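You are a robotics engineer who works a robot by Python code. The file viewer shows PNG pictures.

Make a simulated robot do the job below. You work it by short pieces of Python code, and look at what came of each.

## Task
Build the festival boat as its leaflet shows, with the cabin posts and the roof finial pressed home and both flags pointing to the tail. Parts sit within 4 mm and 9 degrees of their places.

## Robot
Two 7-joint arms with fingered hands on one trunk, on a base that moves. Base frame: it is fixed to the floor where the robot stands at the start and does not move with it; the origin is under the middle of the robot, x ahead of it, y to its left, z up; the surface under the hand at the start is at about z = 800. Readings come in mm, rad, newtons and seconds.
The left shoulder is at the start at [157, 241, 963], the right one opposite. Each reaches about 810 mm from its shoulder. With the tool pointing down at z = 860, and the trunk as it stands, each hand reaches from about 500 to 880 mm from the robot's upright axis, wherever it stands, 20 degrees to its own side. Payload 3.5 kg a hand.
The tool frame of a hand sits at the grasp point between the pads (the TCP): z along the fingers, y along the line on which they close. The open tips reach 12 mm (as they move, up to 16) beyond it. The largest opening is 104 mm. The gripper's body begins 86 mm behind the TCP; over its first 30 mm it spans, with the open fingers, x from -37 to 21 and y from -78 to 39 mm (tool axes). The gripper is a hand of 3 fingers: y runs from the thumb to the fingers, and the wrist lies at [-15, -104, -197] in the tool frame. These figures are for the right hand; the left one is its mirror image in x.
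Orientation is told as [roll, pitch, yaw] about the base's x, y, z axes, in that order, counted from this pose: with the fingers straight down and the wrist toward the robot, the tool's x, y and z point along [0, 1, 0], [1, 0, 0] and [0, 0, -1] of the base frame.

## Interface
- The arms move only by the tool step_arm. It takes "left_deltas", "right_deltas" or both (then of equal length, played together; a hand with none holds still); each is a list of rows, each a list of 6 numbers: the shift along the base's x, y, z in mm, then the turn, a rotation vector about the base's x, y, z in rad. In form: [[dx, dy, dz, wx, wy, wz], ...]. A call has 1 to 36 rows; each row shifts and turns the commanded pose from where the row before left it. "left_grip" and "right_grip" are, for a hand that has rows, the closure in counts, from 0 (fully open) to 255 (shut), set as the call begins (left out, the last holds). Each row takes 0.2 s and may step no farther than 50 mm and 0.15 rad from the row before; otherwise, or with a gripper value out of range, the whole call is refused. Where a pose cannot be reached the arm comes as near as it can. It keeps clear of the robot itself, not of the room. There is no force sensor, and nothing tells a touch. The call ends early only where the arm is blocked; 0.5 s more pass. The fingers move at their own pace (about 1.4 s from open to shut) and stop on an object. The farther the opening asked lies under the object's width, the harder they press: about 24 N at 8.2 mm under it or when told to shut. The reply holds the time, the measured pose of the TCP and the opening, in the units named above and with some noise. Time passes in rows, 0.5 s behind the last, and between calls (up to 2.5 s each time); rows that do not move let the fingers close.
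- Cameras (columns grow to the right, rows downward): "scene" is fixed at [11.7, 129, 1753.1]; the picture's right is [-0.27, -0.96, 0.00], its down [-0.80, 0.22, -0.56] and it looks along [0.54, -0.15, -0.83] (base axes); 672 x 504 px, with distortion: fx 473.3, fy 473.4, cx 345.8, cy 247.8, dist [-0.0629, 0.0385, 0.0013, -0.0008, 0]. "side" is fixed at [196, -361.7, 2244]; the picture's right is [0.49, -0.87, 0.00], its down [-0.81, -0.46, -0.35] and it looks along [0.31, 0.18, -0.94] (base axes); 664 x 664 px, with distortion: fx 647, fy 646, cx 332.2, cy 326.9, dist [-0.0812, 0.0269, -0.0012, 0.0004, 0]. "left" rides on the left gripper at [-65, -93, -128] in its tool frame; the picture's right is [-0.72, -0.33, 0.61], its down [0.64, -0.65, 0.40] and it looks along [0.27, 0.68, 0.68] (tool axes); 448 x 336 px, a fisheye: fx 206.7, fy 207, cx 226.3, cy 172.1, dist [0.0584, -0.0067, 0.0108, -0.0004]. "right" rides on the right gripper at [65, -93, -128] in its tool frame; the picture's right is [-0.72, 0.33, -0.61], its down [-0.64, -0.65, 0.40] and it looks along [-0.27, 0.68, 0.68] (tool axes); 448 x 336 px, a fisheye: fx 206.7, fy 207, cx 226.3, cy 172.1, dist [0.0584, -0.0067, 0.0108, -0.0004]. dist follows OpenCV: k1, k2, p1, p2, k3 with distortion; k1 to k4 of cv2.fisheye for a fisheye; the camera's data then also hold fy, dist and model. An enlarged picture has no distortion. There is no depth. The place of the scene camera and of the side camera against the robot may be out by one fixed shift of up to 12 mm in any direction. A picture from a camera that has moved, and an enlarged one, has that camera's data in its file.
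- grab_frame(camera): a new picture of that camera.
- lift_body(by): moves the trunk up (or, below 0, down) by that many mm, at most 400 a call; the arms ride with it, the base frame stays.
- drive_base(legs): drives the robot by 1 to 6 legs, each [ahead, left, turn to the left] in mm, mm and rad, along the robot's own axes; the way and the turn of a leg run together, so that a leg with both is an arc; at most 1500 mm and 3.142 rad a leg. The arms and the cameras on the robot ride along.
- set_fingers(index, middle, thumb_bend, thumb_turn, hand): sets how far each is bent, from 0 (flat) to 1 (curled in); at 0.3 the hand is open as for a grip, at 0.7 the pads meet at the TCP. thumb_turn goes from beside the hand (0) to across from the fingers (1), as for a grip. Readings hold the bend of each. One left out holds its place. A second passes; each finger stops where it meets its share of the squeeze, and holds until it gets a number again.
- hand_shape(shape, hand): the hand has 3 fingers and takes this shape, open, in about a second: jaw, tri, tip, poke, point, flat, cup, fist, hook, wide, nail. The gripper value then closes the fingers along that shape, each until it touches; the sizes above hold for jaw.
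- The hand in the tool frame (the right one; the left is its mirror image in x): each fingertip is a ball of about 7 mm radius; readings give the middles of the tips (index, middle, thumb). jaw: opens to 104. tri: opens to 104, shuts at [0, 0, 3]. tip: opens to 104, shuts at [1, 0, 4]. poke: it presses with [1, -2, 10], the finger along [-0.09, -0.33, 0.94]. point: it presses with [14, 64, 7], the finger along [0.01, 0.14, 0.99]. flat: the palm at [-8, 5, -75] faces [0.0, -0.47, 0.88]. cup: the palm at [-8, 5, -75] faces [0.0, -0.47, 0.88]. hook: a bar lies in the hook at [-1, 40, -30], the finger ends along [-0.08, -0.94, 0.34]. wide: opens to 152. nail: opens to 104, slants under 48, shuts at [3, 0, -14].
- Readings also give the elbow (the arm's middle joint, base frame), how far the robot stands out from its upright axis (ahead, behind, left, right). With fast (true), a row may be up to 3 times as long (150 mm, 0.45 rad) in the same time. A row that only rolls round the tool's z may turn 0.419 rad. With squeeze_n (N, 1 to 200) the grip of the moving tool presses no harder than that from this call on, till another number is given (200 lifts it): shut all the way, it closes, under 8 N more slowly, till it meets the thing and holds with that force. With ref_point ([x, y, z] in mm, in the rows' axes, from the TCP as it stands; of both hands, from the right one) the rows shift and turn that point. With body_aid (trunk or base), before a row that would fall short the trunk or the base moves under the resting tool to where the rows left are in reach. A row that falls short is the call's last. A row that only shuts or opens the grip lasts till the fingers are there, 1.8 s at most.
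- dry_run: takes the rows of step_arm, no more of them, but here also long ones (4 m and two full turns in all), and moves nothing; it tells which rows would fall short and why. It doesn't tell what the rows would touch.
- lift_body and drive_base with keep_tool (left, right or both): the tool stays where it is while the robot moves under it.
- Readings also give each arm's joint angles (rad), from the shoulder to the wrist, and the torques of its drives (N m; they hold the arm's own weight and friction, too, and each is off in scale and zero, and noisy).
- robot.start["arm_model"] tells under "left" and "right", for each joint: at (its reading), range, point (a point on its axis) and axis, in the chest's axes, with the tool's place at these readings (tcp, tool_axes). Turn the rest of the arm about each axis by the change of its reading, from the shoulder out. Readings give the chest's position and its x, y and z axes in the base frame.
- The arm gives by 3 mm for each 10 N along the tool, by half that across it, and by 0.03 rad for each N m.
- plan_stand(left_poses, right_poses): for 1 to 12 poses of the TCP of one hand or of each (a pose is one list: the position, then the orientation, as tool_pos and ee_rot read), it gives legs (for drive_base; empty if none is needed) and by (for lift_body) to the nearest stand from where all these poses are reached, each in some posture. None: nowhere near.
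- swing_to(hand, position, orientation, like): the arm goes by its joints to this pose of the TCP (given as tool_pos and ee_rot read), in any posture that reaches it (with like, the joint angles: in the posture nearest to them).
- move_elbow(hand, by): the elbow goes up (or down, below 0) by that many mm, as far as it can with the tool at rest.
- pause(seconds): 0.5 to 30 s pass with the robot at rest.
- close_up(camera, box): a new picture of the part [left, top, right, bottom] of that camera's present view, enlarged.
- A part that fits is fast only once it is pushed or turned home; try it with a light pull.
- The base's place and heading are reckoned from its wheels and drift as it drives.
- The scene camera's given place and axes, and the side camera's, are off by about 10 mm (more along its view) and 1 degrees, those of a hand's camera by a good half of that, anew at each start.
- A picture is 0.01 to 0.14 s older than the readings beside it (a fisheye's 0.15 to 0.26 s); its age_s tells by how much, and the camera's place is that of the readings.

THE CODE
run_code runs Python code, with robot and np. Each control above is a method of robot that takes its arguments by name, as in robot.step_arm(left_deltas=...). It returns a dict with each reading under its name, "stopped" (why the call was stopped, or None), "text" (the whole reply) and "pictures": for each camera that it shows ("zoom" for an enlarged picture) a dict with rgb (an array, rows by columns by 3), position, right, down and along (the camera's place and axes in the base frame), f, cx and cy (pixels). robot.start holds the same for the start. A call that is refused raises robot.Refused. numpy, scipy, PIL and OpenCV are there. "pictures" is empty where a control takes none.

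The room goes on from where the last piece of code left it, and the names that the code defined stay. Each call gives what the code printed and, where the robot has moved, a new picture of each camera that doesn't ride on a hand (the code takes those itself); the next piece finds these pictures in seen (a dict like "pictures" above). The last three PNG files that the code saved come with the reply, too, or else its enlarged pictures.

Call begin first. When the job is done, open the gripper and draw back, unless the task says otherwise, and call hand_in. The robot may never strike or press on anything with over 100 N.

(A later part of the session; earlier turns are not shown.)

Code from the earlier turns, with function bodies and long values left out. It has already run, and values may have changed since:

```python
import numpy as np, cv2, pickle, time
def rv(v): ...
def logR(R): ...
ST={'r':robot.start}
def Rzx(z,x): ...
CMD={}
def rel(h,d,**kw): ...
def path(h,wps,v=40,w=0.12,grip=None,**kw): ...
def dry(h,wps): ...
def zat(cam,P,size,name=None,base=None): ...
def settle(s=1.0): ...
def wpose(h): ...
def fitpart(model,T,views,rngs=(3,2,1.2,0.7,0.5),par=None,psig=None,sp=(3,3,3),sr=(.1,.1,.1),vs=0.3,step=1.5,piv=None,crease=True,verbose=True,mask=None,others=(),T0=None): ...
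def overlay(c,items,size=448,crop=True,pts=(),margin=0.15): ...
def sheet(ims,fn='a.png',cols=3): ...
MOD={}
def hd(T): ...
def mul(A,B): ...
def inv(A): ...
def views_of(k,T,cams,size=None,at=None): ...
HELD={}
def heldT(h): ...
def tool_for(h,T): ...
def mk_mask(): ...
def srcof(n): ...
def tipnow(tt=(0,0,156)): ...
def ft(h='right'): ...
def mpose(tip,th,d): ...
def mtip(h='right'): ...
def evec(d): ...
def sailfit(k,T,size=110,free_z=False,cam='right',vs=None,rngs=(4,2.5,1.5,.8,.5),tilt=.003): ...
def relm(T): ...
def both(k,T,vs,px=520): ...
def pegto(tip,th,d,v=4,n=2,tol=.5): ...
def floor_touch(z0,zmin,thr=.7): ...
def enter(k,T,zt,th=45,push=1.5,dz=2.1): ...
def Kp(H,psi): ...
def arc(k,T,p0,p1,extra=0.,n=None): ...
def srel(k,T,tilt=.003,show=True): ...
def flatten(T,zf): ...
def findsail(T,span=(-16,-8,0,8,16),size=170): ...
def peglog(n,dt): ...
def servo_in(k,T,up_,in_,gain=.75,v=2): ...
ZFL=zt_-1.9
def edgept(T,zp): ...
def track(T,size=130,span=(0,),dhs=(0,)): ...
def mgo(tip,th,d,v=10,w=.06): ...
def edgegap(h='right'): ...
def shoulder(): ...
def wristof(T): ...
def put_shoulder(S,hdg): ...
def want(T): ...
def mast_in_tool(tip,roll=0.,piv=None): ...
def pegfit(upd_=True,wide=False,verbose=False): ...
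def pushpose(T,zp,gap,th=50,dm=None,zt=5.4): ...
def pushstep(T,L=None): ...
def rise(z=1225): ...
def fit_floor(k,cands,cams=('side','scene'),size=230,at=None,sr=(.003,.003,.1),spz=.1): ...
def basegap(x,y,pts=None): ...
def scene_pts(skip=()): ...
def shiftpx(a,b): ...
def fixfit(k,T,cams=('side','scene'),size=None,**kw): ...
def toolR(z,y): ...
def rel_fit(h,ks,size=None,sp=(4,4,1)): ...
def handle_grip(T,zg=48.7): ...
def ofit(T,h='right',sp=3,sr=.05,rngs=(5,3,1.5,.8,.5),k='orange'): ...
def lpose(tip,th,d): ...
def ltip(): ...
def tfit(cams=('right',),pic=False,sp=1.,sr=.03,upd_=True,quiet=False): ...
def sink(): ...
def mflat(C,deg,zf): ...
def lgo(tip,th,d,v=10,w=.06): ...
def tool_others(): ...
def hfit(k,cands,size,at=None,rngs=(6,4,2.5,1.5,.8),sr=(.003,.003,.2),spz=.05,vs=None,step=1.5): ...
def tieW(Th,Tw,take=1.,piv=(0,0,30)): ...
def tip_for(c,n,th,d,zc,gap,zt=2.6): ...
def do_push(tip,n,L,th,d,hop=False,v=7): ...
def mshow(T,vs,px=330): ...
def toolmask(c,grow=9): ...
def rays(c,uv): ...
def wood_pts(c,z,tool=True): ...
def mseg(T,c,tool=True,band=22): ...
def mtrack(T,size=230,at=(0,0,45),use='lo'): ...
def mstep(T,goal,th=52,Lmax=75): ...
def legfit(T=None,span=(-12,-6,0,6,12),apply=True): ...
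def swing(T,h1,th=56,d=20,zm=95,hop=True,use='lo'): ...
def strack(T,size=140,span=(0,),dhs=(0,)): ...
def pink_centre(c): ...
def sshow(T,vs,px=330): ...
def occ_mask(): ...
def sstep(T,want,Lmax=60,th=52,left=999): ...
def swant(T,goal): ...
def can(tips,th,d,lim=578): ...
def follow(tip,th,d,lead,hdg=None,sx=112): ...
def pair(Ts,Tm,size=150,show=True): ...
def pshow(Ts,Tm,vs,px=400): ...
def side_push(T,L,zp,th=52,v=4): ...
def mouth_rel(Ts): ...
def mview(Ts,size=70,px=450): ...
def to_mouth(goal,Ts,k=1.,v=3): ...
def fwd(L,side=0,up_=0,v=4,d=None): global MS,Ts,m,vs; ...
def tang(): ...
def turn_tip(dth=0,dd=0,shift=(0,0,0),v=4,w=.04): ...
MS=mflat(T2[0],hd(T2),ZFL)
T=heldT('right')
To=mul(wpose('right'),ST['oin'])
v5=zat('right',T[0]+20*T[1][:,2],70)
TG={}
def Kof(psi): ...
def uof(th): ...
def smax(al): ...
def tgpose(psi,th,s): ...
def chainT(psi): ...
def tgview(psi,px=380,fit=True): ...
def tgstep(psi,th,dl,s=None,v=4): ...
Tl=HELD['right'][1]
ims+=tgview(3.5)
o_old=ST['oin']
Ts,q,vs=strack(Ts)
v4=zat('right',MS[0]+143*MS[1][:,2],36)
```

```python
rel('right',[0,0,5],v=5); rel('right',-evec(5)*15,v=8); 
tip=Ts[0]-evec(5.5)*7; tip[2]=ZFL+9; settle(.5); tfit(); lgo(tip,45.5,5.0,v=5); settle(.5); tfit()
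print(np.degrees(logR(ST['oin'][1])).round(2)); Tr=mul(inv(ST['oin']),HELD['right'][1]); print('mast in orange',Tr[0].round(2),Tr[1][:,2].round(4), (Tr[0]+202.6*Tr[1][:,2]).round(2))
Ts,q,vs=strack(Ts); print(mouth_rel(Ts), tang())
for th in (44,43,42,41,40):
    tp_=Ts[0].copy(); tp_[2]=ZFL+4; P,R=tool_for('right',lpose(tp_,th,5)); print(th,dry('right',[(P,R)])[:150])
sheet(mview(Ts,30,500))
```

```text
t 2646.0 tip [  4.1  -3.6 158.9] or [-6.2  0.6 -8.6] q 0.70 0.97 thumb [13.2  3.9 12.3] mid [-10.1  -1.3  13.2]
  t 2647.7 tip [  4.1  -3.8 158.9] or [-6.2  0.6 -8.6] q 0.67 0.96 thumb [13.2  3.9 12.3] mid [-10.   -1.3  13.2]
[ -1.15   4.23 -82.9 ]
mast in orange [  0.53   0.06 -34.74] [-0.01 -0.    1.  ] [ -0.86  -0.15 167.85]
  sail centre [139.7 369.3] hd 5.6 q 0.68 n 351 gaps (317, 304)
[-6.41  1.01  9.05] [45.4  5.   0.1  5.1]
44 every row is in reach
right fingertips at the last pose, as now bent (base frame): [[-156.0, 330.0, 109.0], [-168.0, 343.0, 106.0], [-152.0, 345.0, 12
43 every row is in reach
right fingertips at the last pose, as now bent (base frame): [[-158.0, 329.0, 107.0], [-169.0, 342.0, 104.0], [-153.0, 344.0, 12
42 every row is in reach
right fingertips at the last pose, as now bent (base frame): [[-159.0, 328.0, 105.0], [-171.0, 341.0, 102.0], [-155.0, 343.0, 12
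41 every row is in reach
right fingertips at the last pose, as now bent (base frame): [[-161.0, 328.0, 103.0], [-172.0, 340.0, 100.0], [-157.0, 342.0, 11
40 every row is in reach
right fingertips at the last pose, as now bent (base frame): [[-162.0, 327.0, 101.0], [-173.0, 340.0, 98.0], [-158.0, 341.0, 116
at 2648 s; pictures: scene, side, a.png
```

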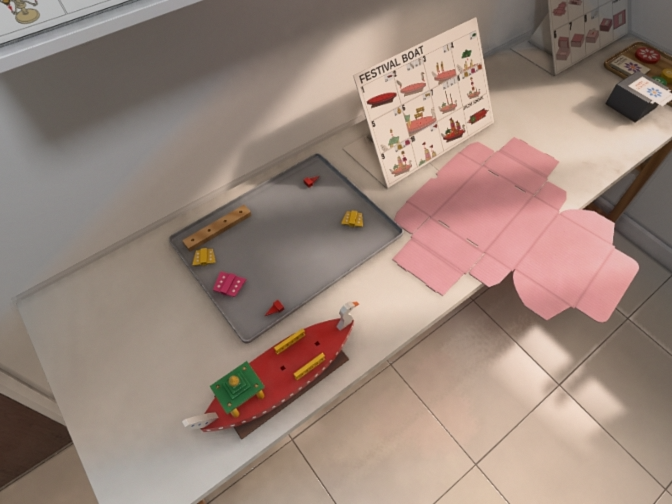

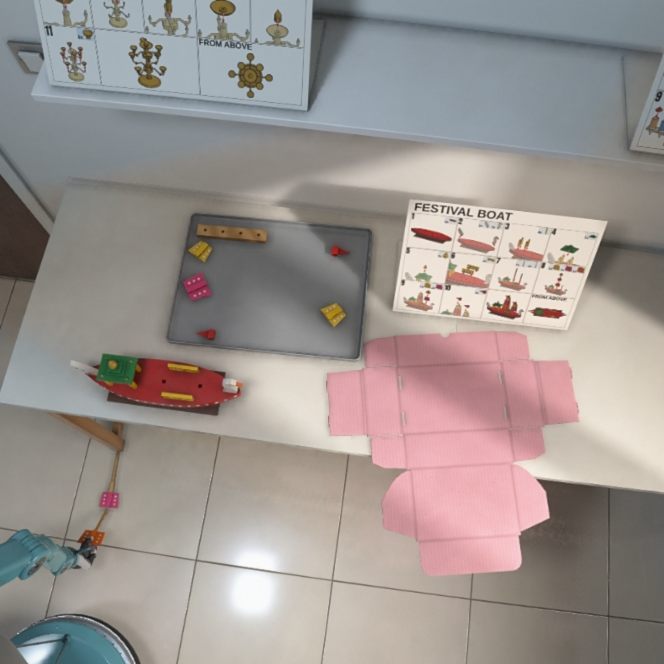

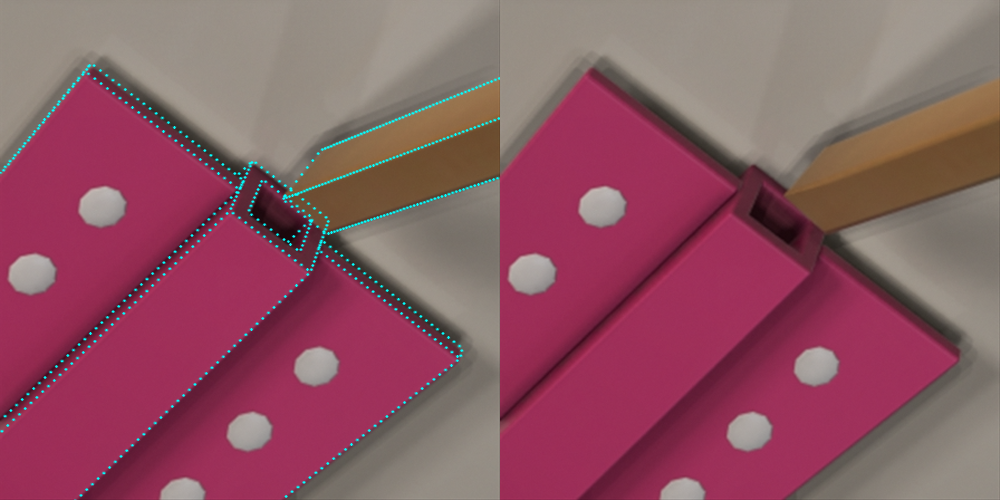

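```python
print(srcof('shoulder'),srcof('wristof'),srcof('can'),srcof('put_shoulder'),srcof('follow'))
print(shoulder('right') if shoulder.__code__.co_argcount else shoulder(), ST['r']['right_joint angles'])
for th in (39,38,37,36,35,33):
    tp_=Ts[0].copy(); tp_[2]=ZFL+4; P,R=tool_for('right',lpose(tp_,th,5)); w=P+R@np.array([-15,-104,-197.]); print(th,w.round(0),dry('right',[(P,R)])[:260].replace('\n',' '))
```

```text
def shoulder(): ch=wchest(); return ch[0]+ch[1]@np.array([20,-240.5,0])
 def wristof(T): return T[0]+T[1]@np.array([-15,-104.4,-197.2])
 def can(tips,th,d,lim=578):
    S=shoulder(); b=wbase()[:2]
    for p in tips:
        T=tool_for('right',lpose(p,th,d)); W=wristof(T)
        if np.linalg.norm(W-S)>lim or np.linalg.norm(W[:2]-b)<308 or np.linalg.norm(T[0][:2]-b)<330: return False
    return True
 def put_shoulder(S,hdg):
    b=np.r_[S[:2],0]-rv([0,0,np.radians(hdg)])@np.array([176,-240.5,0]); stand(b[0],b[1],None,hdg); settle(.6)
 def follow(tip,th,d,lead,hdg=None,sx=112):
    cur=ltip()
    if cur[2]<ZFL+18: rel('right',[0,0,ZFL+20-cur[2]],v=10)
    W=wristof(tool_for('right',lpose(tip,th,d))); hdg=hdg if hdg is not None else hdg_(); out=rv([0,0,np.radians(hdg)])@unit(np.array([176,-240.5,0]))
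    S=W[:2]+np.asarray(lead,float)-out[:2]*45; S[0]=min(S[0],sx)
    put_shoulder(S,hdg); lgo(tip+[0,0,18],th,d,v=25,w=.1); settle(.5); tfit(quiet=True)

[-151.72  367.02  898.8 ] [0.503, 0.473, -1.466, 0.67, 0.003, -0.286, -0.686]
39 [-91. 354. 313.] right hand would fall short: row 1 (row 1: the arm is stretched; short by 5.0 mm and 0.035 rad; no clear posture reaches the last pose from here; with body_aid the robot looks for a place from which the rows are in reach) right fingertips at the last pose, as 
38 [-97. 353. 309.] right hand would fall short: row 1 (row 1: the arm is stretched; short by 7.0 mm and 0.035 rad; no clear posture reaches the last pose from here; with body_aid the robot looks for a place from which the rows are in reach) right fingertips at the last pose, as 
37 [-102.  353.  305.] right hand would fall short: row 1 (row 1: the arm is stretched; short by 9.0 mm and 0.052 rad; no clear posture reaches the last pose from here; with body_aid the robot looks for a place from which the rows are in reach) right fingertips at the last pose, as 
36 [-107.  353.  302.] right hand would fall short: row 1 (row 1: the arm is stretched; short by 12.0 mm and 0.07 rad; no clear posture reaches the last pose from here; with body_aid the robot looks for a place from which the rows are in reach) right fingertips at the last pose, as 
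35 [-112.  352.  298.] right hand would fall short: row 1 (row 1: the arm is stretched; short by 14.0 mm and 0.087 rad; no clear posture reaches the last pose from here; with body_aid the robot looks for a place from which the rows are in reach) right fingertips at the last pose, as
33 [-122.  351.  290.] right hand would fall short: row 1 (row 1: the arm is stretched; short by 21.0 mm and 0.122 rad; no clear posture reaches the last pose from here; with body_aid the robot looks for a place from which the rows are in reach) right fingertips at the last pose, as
at 2648 s; pictures: scene, side
```

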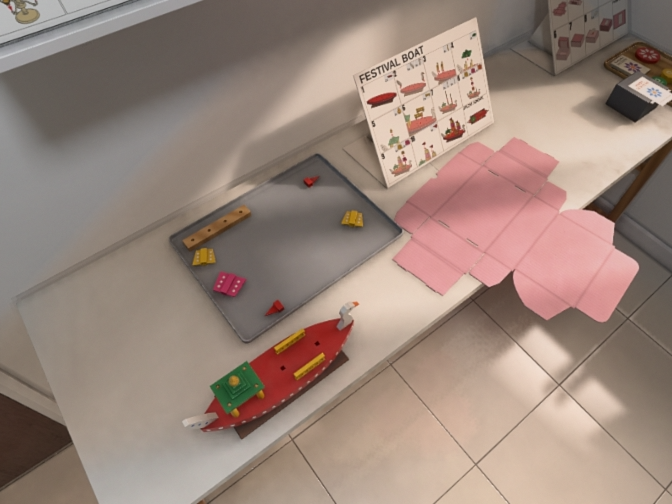

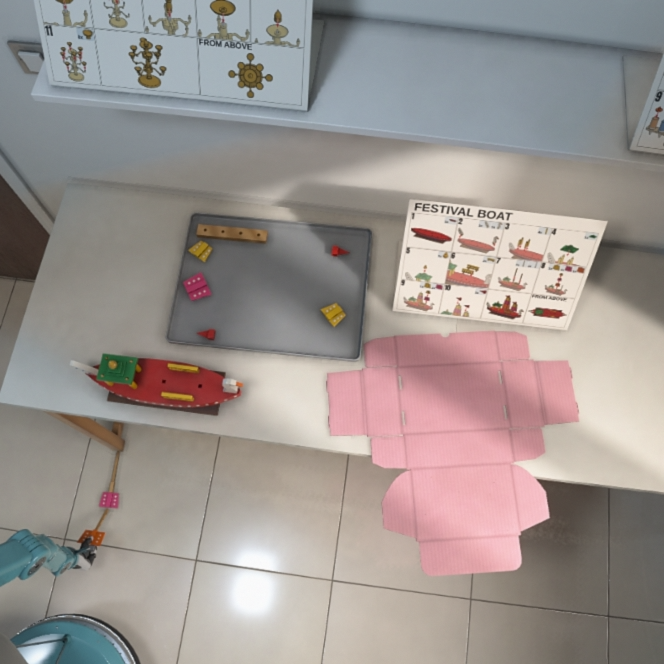

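```python
TG['e']=evec(5.2); TG['a']=evec(95.2)
def nof(th): t=np.radians(th); return TG['e']*np.sin(t)+np.array([0,0,np.cos(t)])
K0=Ts[0]+[0,0,4.5]; seat_=K0+6.0*uof(42)-3.9*nof(42)
lgo(seat_-8.5*uof(42)-1.0*nof(42),42,5.2,v=4,w=.03); settle(.5); tfit()
Ts,q,vs=strack(Ts); print(mouth_rel(Ts), tang())
K0=Ts[0]+[0,0,4.5]; seat_=K0+6.0*uof(42)-3.9*nof(42); er=seat_-8.5*uof(42)-1.0*nof(42)-ltip(); print('err',er.round(2))
rel('right',er,v=3); settle(.5); tfit(); Ts,q,vs=strack(Ts); print(mouth_rel(Ts), tang())
TG['free']=(ST['oin'],HELD['right'][1])
ims=mview(Ts,30,450)
sheet(ims)
```

```text
t 2649.1 tip [  4.3  -3.8 158.7] or [-6.1  0.5 -8.8] q 0.64 0.95 thumb [13.1  3.8 12.4] mid [-10.2  -1.4  13.3]
  sail centre [140.2 368.5] hd 5.7 q 0.65 n 339 gaps (341, 329)
[-4.57 -0.56  9.49] [42.1  5.2 -0.1  5.2]
err [-0.62  0.54 -0.06]
  t 2649.9 tip [  4.2  -3.5 158.8] or [-6.   0.5 -8.7] q 0.62 0.95 thumb [13.1  3.6 12.3] mid [-10.2  -1.4  13.2]
  sail centre [140.7 368.9] hd 5.7 q 0.73 n 347 gaps (343, 331)
[-5.69  0.11  9.03] [42.3  5.4 -0.3  5.1]
at 2650 s; pictures: scene, side, a.png
```

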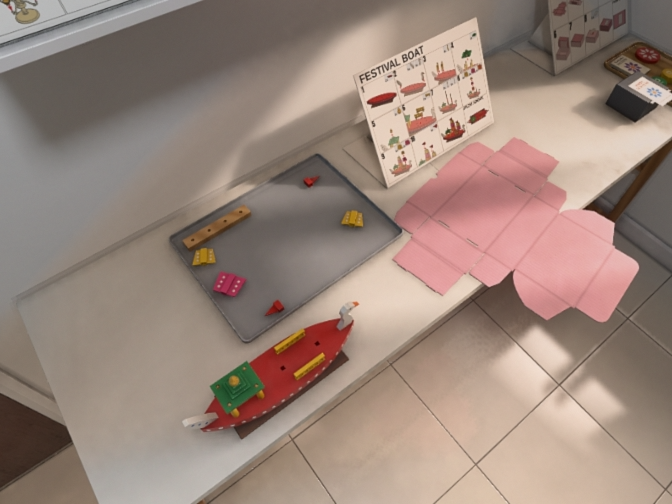

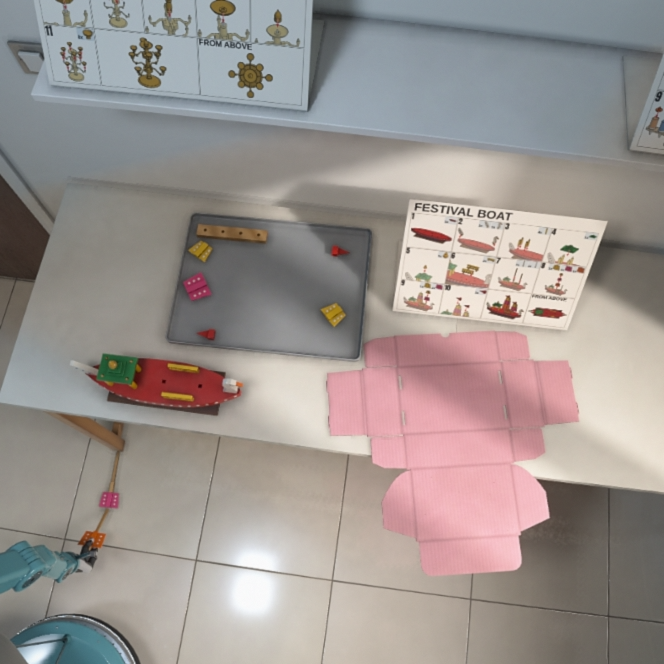

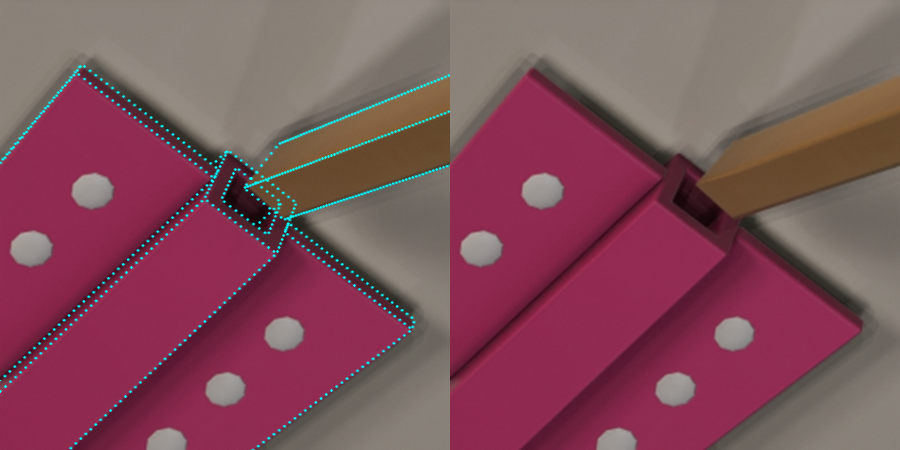

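```python
def ofit2():
    W=wpose('right'); To=mul(W,ST['oin']); vs=views_of('orange',To,['right'],110)
    To2,i1=fitpart(MOD['orange'],To,vs,rngs=(3,1.5,.8,.5,.5),sp=(1,)*3,sr=(.03,)*3,mask=mk_mask(),verbose=False,vs=[.01],step=1.)
    ST['oin']=mul(inv(W),To2); d=np.degrees(logR(ST['oin'][1]@TG['free'][0][1].T)); p=mul(ST['oin'],mul(inv(TG['free'][0]),TG['free'][1])); tp=p[0]+202.6*p[1][:,2]
    print('  orange turned',d.round(2),'origin',ST['oin'][0].round(1),'free tip would be',tp.round(1),'q %.2f'%(i1['inl'][0]/i1['nvis'][0])); return To2,mul(W,p)
def tgview2(px=380):
    To,T=ofit2(); Ts_=TG['Ts']
    v=zat('right',Ts_[0]+18*Ts_[1][:,2],70); v2=zat('right',T[0]+36*T[1][:,2],24); v3=zat('right',TG['F'],70)
    best=None
    for dz in (0,-4,4):
        T2,i=fitpart(MOD['pink2'],(Ts_[0]+[0,0,dz],Ts_[1]),[v],rngs=(4,2.5,1.5,.8,.5),sp=(4,4,4),sr=(.05,.05,.05),mask=occ_mask(),verbose=False,vs=.01,step=1.,others=[(MOD['mastL'],T)],piv=(0,0,0))
        if best is None or i['inl'][0]>best[1]['inl'][0]: best=(T2,i)
        if i['inl'][0]>.7*i['nvis'][0]: break
    T2,i=best; TG['Ts']=T2; K=T2[0]+4.5*T2[1][:,0]; tp=T[0]+202.6*T[1][:,2]; u,n=T[1][:,2],T[1][:,0]
    print('  mouth: fwd %.1f left %.1f up %.1f pitch %.1f hd %.1f roll %.1f q %.2f | free tip beyond K %.1f, top face over K %.1f, left %.1f, theta %.1f'%((K-TG['K0'])@TG['e'],(K-TG['K0'])@TG['a'],K[2]-TG['K0'][2],np.degrees(np.arcsin(-T2[1][2,2])),hd(T2),np.degrees(np.arcsin(T2[1][2,1])),i['inl'][0]/i['nvis'][0],(tp-K)@u,(tp-K)@n+3.9,(tp-K)@TG['a'],np.degrees(np.arcsin(-u[2]))))
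    return [overlay(v,[],px,crop=False),overlay(v2,[(MOD['mastL'],T)],px,crop=False),overlay(v3,[],px,crop=False)]
TG['K0']=Ts[0]+[0,0,4.5]; TG['Ts']=Ts; TG['F']=Ts[0]+evec(5.3)*186
ims=tgview2()
rel('right',uof(42)*10.5+nof(42)*.6,v=4); settle(.5); ims+=tgview2()
sheet(ims)
```

```text
orange turned [0.02 0.   0.  ] origin [-6.   0.5 -8.6] free tip would be [  4.2  -3.5 158.9] q 0.61
  mouth: fwd 0.3 left 0.2 up -0.3 pitch 0.3 hd 5.7 roll -0.1 q 0.86 | free tip beyond K -2.9, top face over K -1.7, left -0.2, theta 42.3
  orange turned [ 0.05 -0.09  0.03] origin [-6.   0.5 -8.6] free tip would be [  3.9  -3.6 158.9] q 0.62
  mouth: fwd 0.6 left -0.6 up -0.5 pitch 0.2 hd 5.7 roll -0.1 q 0.84 | free tip beyond K 6.4, top face over K -1.0, left 0.8, theta 42.2
at 2651 s; pictures: scene, side, a.png
```

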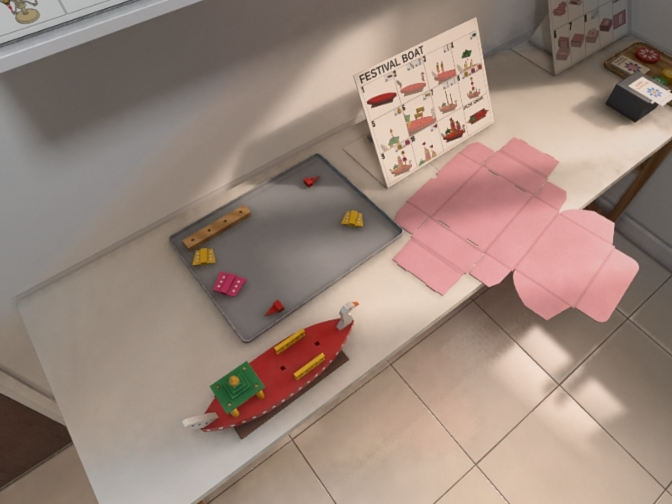

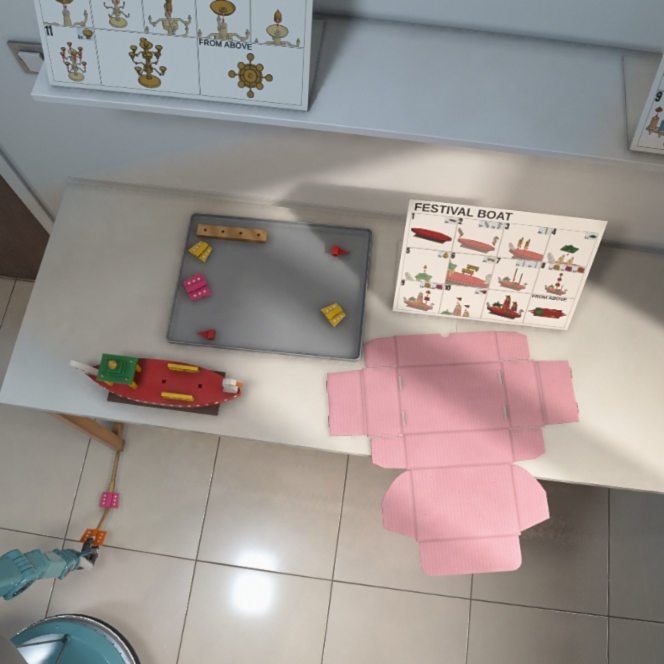

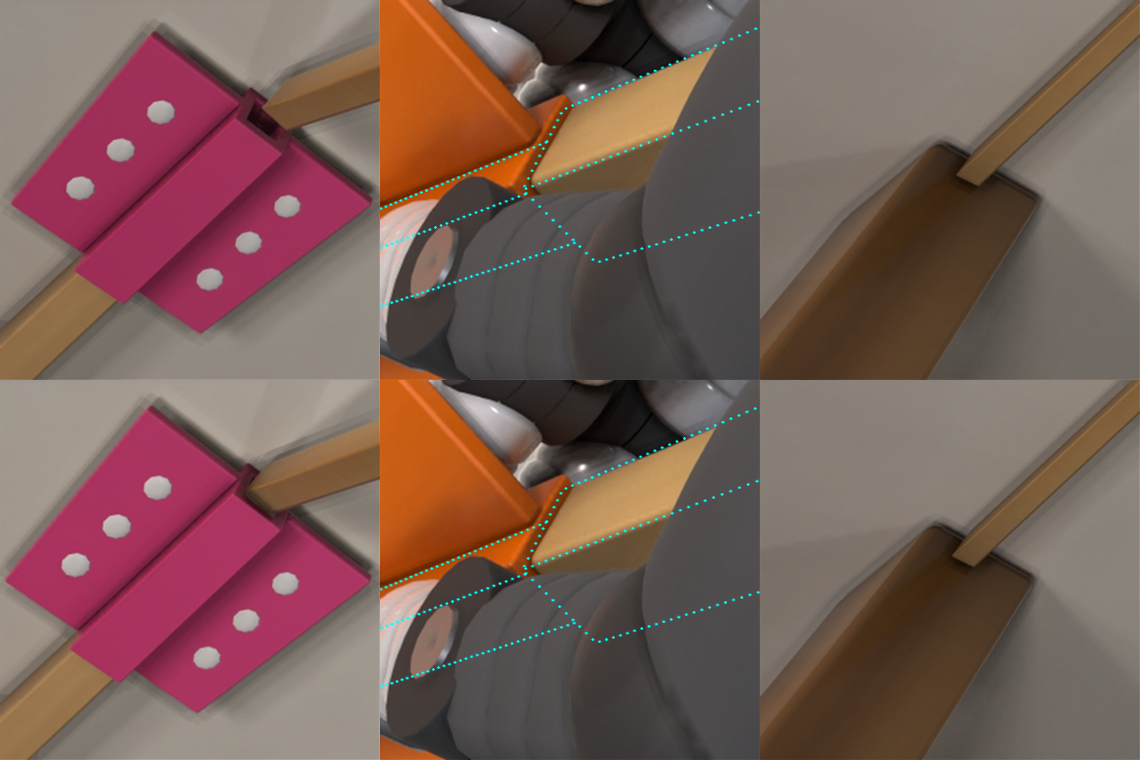

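```python
ims=[]
rel('right',uof(42)*1.5+nof(42)*3.2-TG['a']*.5,v=3); settle(.5); ims+=tgview2()
rel('right',nof(42)*2.5,v=3); settle(.5); ims+=tgview2()
sheet(ims)
```

```text
orange turned [-0.17 -0.07  0.04] origin [-6.   0.4 -8.6] free tip would be [  3.9  -3.  158.9] q 0.61
  mouth: fwd 0.3 left -0.2 up -0.5 pitch 0.3 hd 5.7 roll -0.2 q 0.85 | free tip beyond K 8.0, top face over K 0.6, left 0.1, theta 42.5
  orange turned [-1.18 -0.14  0.13] origin [-6.   0.2 -8.6] free tip would be [  3.8  -0.3 158.9] q 0.62
  mouth: fwd 0.2 left -0.5 up -0.1 pitch 1.3 hd 5.7 roll -0.2 q 0.85 | free tip beyond K 7.9, top face over K 0.8, left 0.3, theta 43.5
at 2654 s; pictures: scene, side, a.png
```

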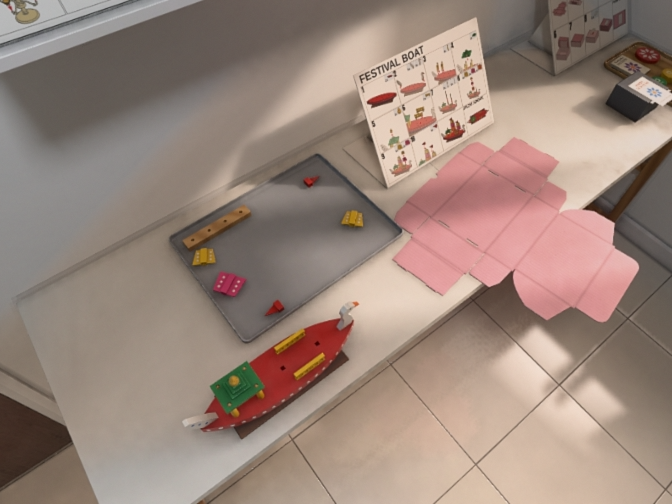

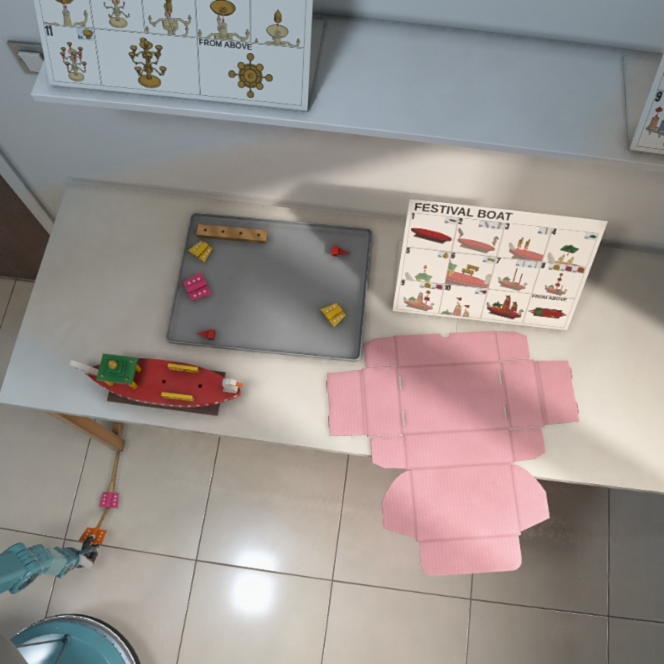

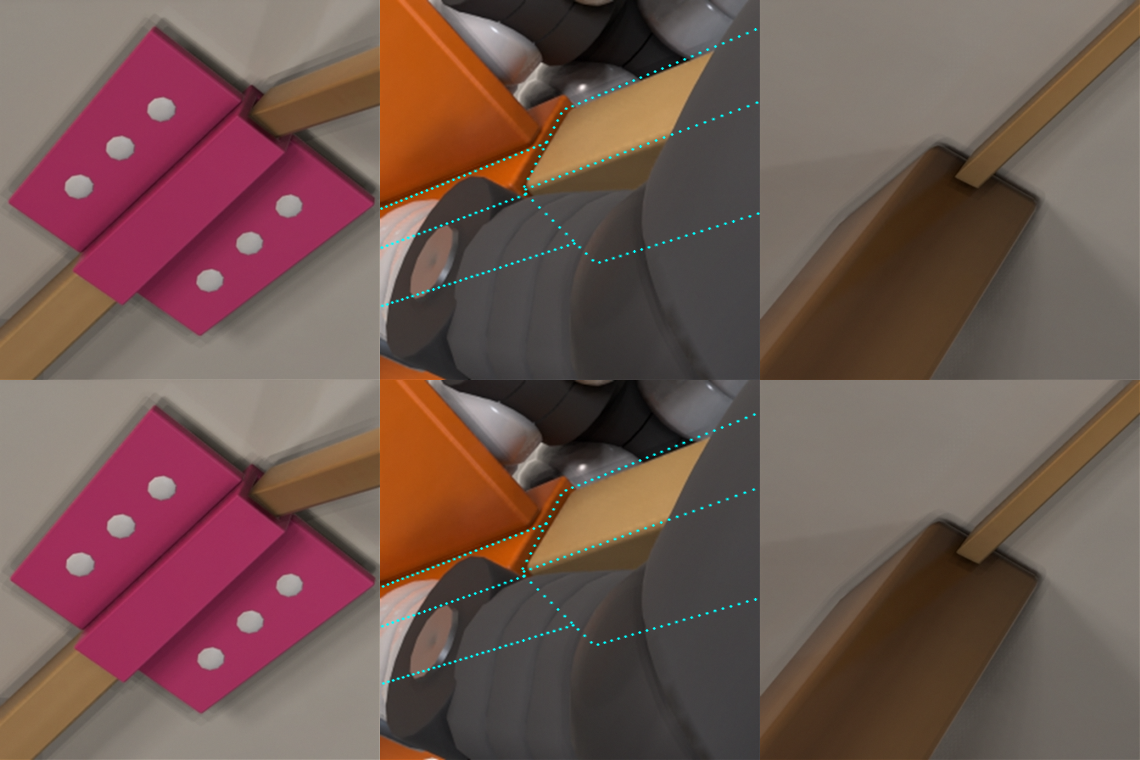

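```python
ims=[]
for k in range(2):
    rel('right',np.array([0,0,2.5])+TG['e']*.6,v=3); settle(.5); TG['Ts']=(TG['Ts'][0]+[0,0,2],TG['Ts'][1]); ims+=tgview2()
sheet(ims)
```

```text
orange turned [-1.38 -0.26  0.18] origin [-5.9  0.2 -8.8] free tip would be [  3.4   0.3 158.8] q 0.62
  mouth: fwd 0.4 left 0.4 up 2.1 pitch 3.4 hd 5.7 roll -0.5 q 0.85 | free tip beyond K 8.0, top face over K 0.8, left 0.3, theta 43.7
  orange turned [-1.37 -0.12  0.19] origin [-6.   0.2 -8.8] free tip would be [  3.8   0.3 158.8] q 0.62
  mouth: fwd 0.6 left 0.4 up 3.1 pitch 4.2 hd 5.8 roll -0.5 q 0.85 | free tip beyond K 8.0, top face over K 0.7, left 0.3, theta 43.7
at 2656 s; pictures: scene, side, a.png
```

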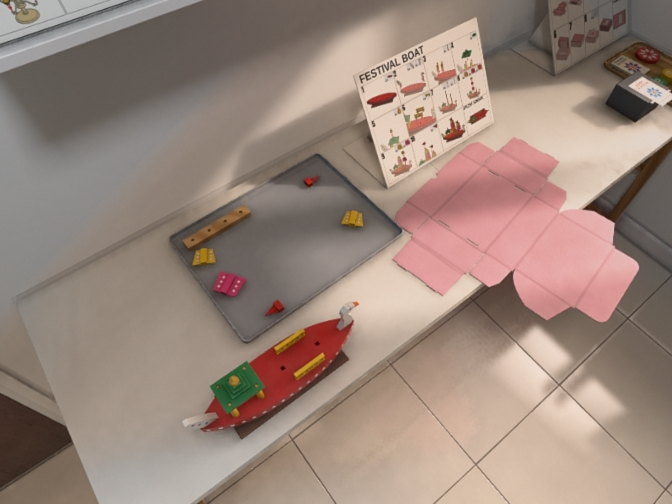

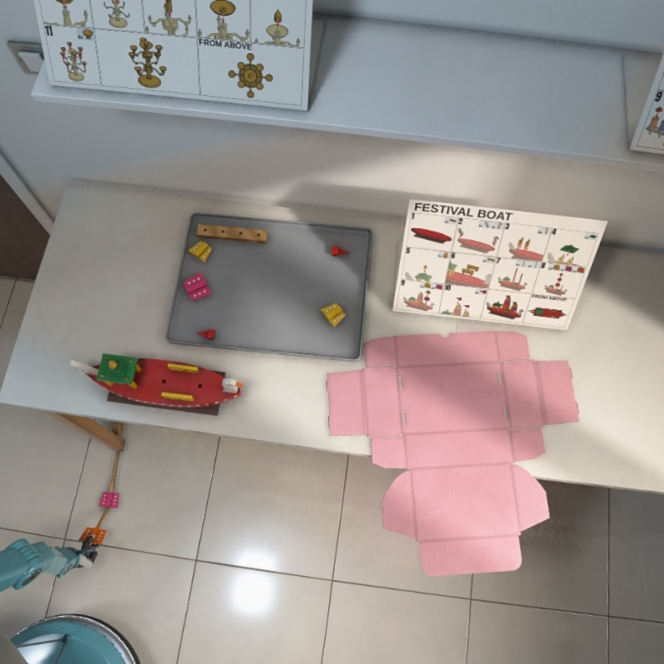

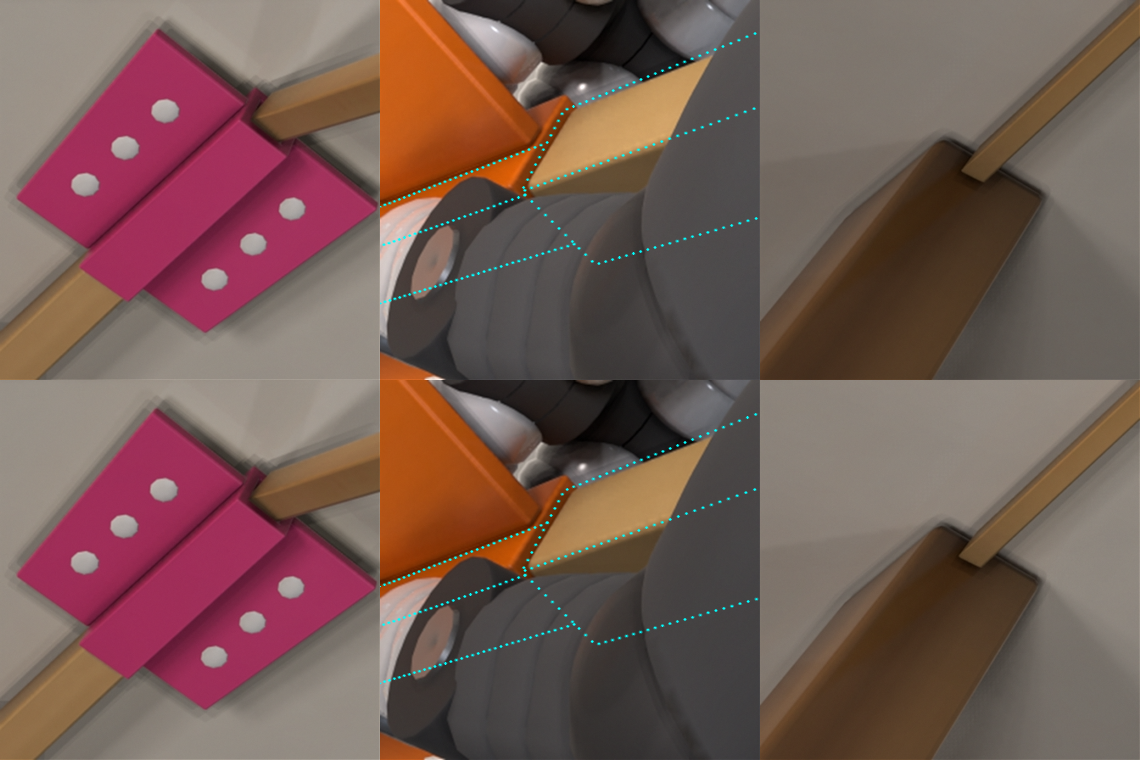

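```python
def tmeas():
    To,T=ofit2.__wrapped__() if hasattr(ofit2,'__wrapped__') else ofit2(); return T
def state():
    p=mul(wpose('right'),mul(ST['oin'],mul(inv(TG['free'][0]),TG['free'][1]))); T2=TG['Ts']; K=T2[0]+4.5*T2[1][:,0]; tp=p[0]+202.6*p[1][:,2]; u,n=p[1][:,2],p[1][:,0]
    th=np.degrees(np.arcsin(-u[2])); pit=np.degrees(np.arcsin(-T2[1][2,2]))
    return dict(K=K,s=(tp-K)@u,g=(tp-K)@n+3.9,l=(tp-K)@TG['a'],th=th,pit=pit,al=th-pit,psi=np.degrees(np.arcsin((K[2]-TG['K0'][2])/193)),turn=np.degrees(logR(ST['oin'][1]@TG['free'][0][1].T))[0])
def arcstep(dpsi,dth,push,v=5):
    S=state(); dK=Kof(S['psi']+dpsi)-Kof(S['psi']); Q=rv(TG['a']*np.radians(-dth)); Pm,Rm=wpose('right'); Pc,Rc=CMD['right']
    Pn=S['K']+dK+Q@(Pm-S['K'])+push*uof(S['th']-dth); wp=[(Pc+(Pn-Pm),Q@Rc)]; t=dry('right',wp)
    if 'every row' not in t: print(t[:300]); raise RuntimeError('reach')
    path('right',wp,v=v,w=.03); settle(.5)
    Q2=rv(TG['a']*np.radians(dpsi)); TG['Ts']=(TG['Ts'][0]+dK,Q2@TG['Ts'][1]); im=tgview2(); S2=state()
    print('   -> psi %.1f alpha %.1f s-smax %.1f'%(S2['psi'],S2['al'],S2['s']-smax(S2['al']))); return im,S2
ims=[]
for k in range(3):
    im,S=arcstep(1.5,1.0,.25); ims+=im
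    if S['s']-smax(S['al'])<.5 or abs(S['g'])>3 or S['turn']<-3: break
sheet(ims)
```

```text
orange turned [-1.91 -0.16  0.23] origin [-6.   0.1 -8.8] free tip would be [  3.7   1.8 158.8] q 0.62
  mouth: fwd 1.0 left 0.1 up 6.7 pitch 5.4 hd 5.7 roll -0.5 q 0.85 | free tip beyond K 7.5, top face over K 0.9, left 0.3, theta 43.3
   -> psi 2.0 alpha 37.9 s-smax 2.0
  orange turned [-2.34  0.01  0.26] origin [-6.   0.  -8.7] free tip would be [  4.2   3.  158.8] q 0.63
  mouth: fwd 0.6 left -1.6 up 11.1 pitch 6.6 hd 6.1 roll -1.6 q 0.85 | free tip beyond K 7.5, top face over K 0.8, left 0.4, theta 42.8
   -> psi 3.3 alpha 36.2 s-smax 2.2
  orange turned [-1.72  0.04 -0.3 ] origin [-6.2  0.1 -8.8] free tip would be [  4.1   1.1 158.8] q 0.62
  mouth: fwd 1.7 left -1.4 up 18.2 pitch 8.7 hd 6.0 roll -2.7 q 0.92 | free tip beyond K 7.9, top face over K 0.7, left 0.3, theta 41.0
   -> psi 5.4 alpha 32.3 s-smax 3.1
at 2659 s; pictures: scene, side, a.png
```

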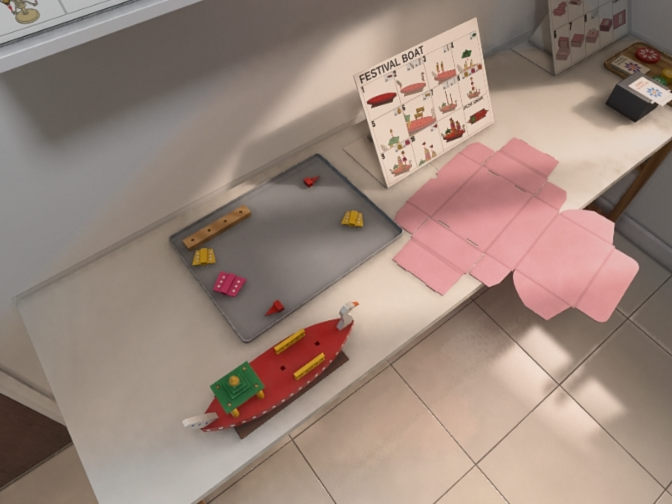

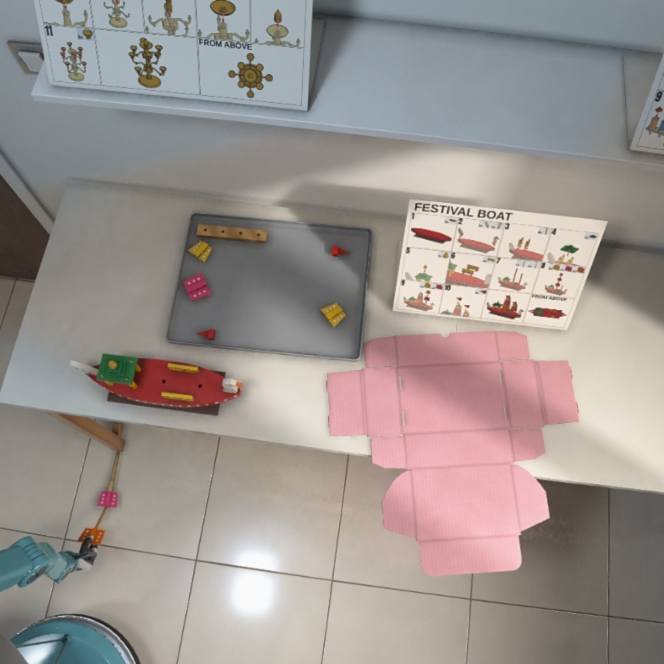

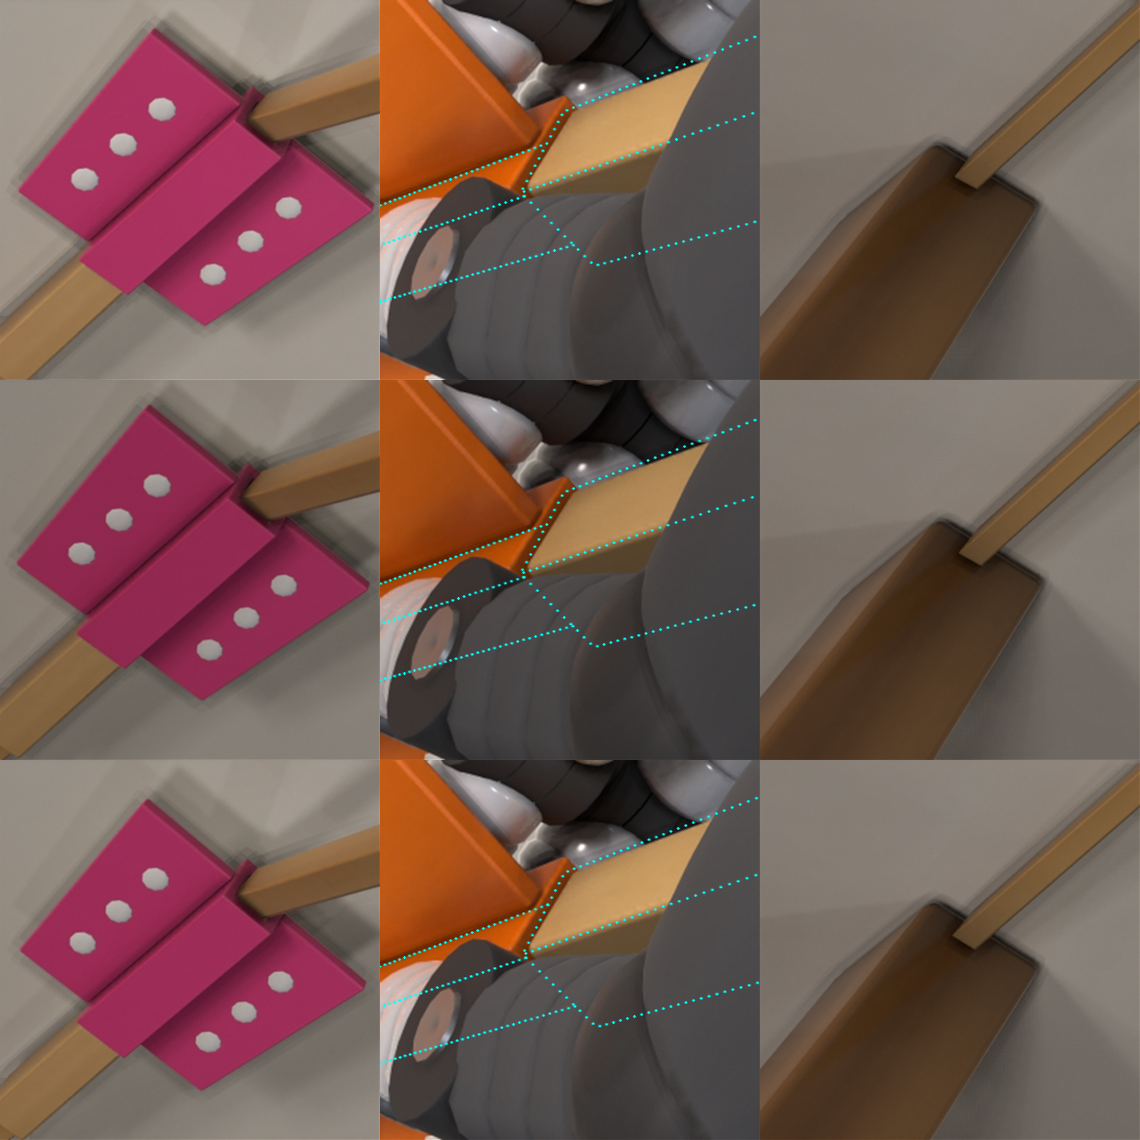

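```python
ims=[]
for k in range(4):
    S=state(); im,S=arcstep(2.0,1.6,.15 if S['turn']>-2.2 else -.2); ims+=im
    if S['s']-smax(S['al'])<.5 or abs(S['g'])>3 or S['turn']<-3.2: break
sheet(ims[-6:])
print(np.degrees(np.arcsin(wpose('right')[1][2,0])))
```

```text
orange turned [-2.16  0.07 -0.31] origin [-6.2 -0.  -8.8] free tip would be [  4.2   2.3 158.8] q 0.61
  mouth: fwd 2.1 left -1.9 up 23.7 pitch 10.6 hd 6.2 roll -3.1 q 0.87 | free tip beyond K 8.0, top face over K 0.6, left 0.2, theta 39.7
   -> psi 7.1 alpha 29.2 s-smax 3.6
  orange turned [-2.42 -0.06 -0.29] origin [-6.1 -0.  -8.7] free tip would be [  3.8   3.  158.8] q 0.61
  mouth: fwd 2.9 left 0.2 up 30.9 pitch 12.9 hd 5.7 roll -3.4 q 0.89 | free tip beyond K 8.0, top face over K 0.7, left 0.2, theta 38.3
   -> psi 9.2 alpha 25.4 s-smax 3.9
  orange turned [-1.72  0.03 -0.36] origin [-6.2  0.1 -8.7] free tip would be [  4.1   1.1 158.8] q 0.61
  mouth: fwd 6.3 left -0.7 up 39.1 pitch 15.1 hd 5.9 roll -3.6 q 0.88 | free tip beyond K 7.9, top face over K 0.7, left 0.1, theta 36.1
   -> psi 11.7 alpha 21.0 s-smax 3.7
  orange turned [-2.12 -0.19 -0.34] origin [-6.1 -0.  -8.8] free tip would be [  3.5   2.1 158.7] q 0.61
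  mouth: fwd 6.1 left -0.2 up 45.3 pitch 17.0 hd 5.7 roll -3.7 q 0.88 | free tip beyond K 8.4, top face over K 0.7, left 0.1, theta 34.9
   -> psi 13.6 alpha 17.9 s-smax 3.9
1.3327803427458922
at 2663 s; pictures: scene, side, a.png
```

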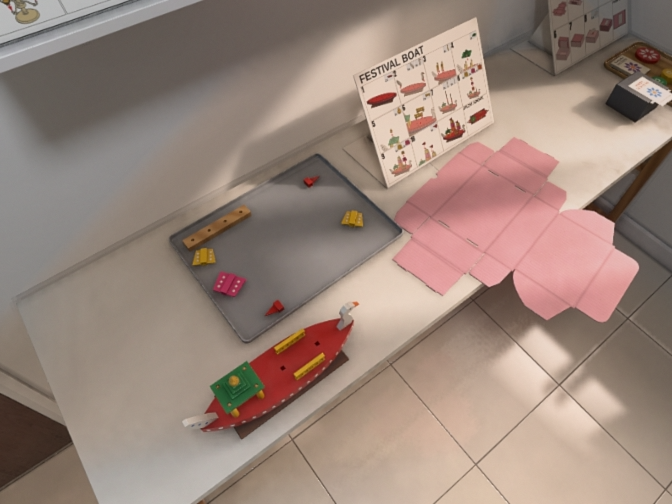

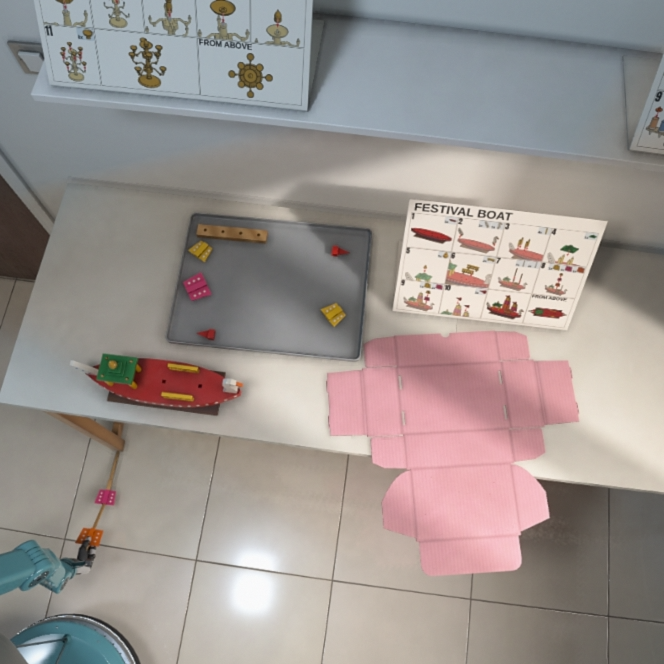

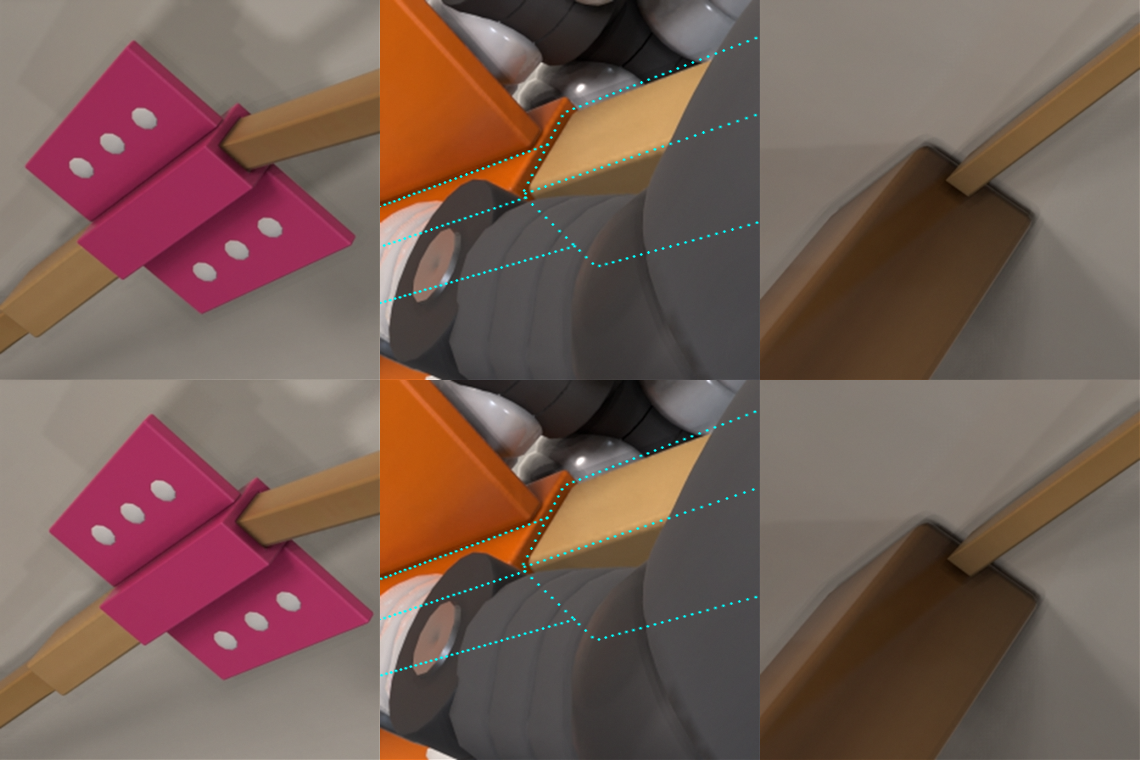

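```python
ims=[]
for k,(dp,dt,pu) in enumerate([(2,1.6,.2),(2,1.6,.5),(2,1.6,1.2),(2,1.6,2.)]):
    im,S=arcstep(dp,dt,pu); ims+=im
    if S['s']<6 or abs(S['g'])>3 or S['turn']<-3.4: break
sheet(ims[-6:])
```

```text
orange turned [-2.06 -0.23 -0.31] origin [-6.   0.  -8.8] free tip would be [  3.4   2.  158.7] q 0.61
  mouth: fwd 8.3 left -0.1 up 50.6 pitch 18.7 hd 5.7 roll -3.7 q 0.85 | free tip beyond K 8.6, top face over K 0.8, left 0.1, theta 33.4
   -> psi 15.2 alpha 14.7 s-smax 3.6
  orange turned [-1.6  -0.14  0.4 ] origin [-5.8  0.1 -8.8] free tip would be [  3.9   0.9 158.8] q 0.63
  mouth: fwd 10.5 left -0.6 up 58.8 pitch 21.1 hd 5.9 roll -4.1 q 0.83 | free tip beyond K 9.9, top face over K 0.7, left 0.2, theta 31.3
   -> psi 17.7 alpha 10.2 s-smax 3.5
  orange turned [-1.38 -0.09  0.45] origin [-5.8  0.2 -8.6] free tip would be [  4.1   0.4 158.9] q 0.63
  mouth: fwd 12.8 left -1.0 up 64.6 pitch 23.0 hd 6.3 roll -4.4 q 0.83 | free tip beyond K 10.3, top face over K 0.8, left 0.6, theta 29.7
   -> psi 19.6 alpha 6.7 s-smax 1.3
  orange turned [-1.32 -0.17  0.47] origin [-5.8  0.3 -8.6] free tip would be [  3.8   0.3 159. ] q 0.63
  mouth: fwd 16.5 left -1.9 up 70.2 pitch 25.0 hd 6.3 roll -4.1 q 0.81 | free tip beyond K 12.3, top face over K 0.9, left 1.0, theta 27.9
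   -> psi 21.3 alpha 2.8 s-smax -8.1
at 2668 s; pictures: scene, side, a.png
```

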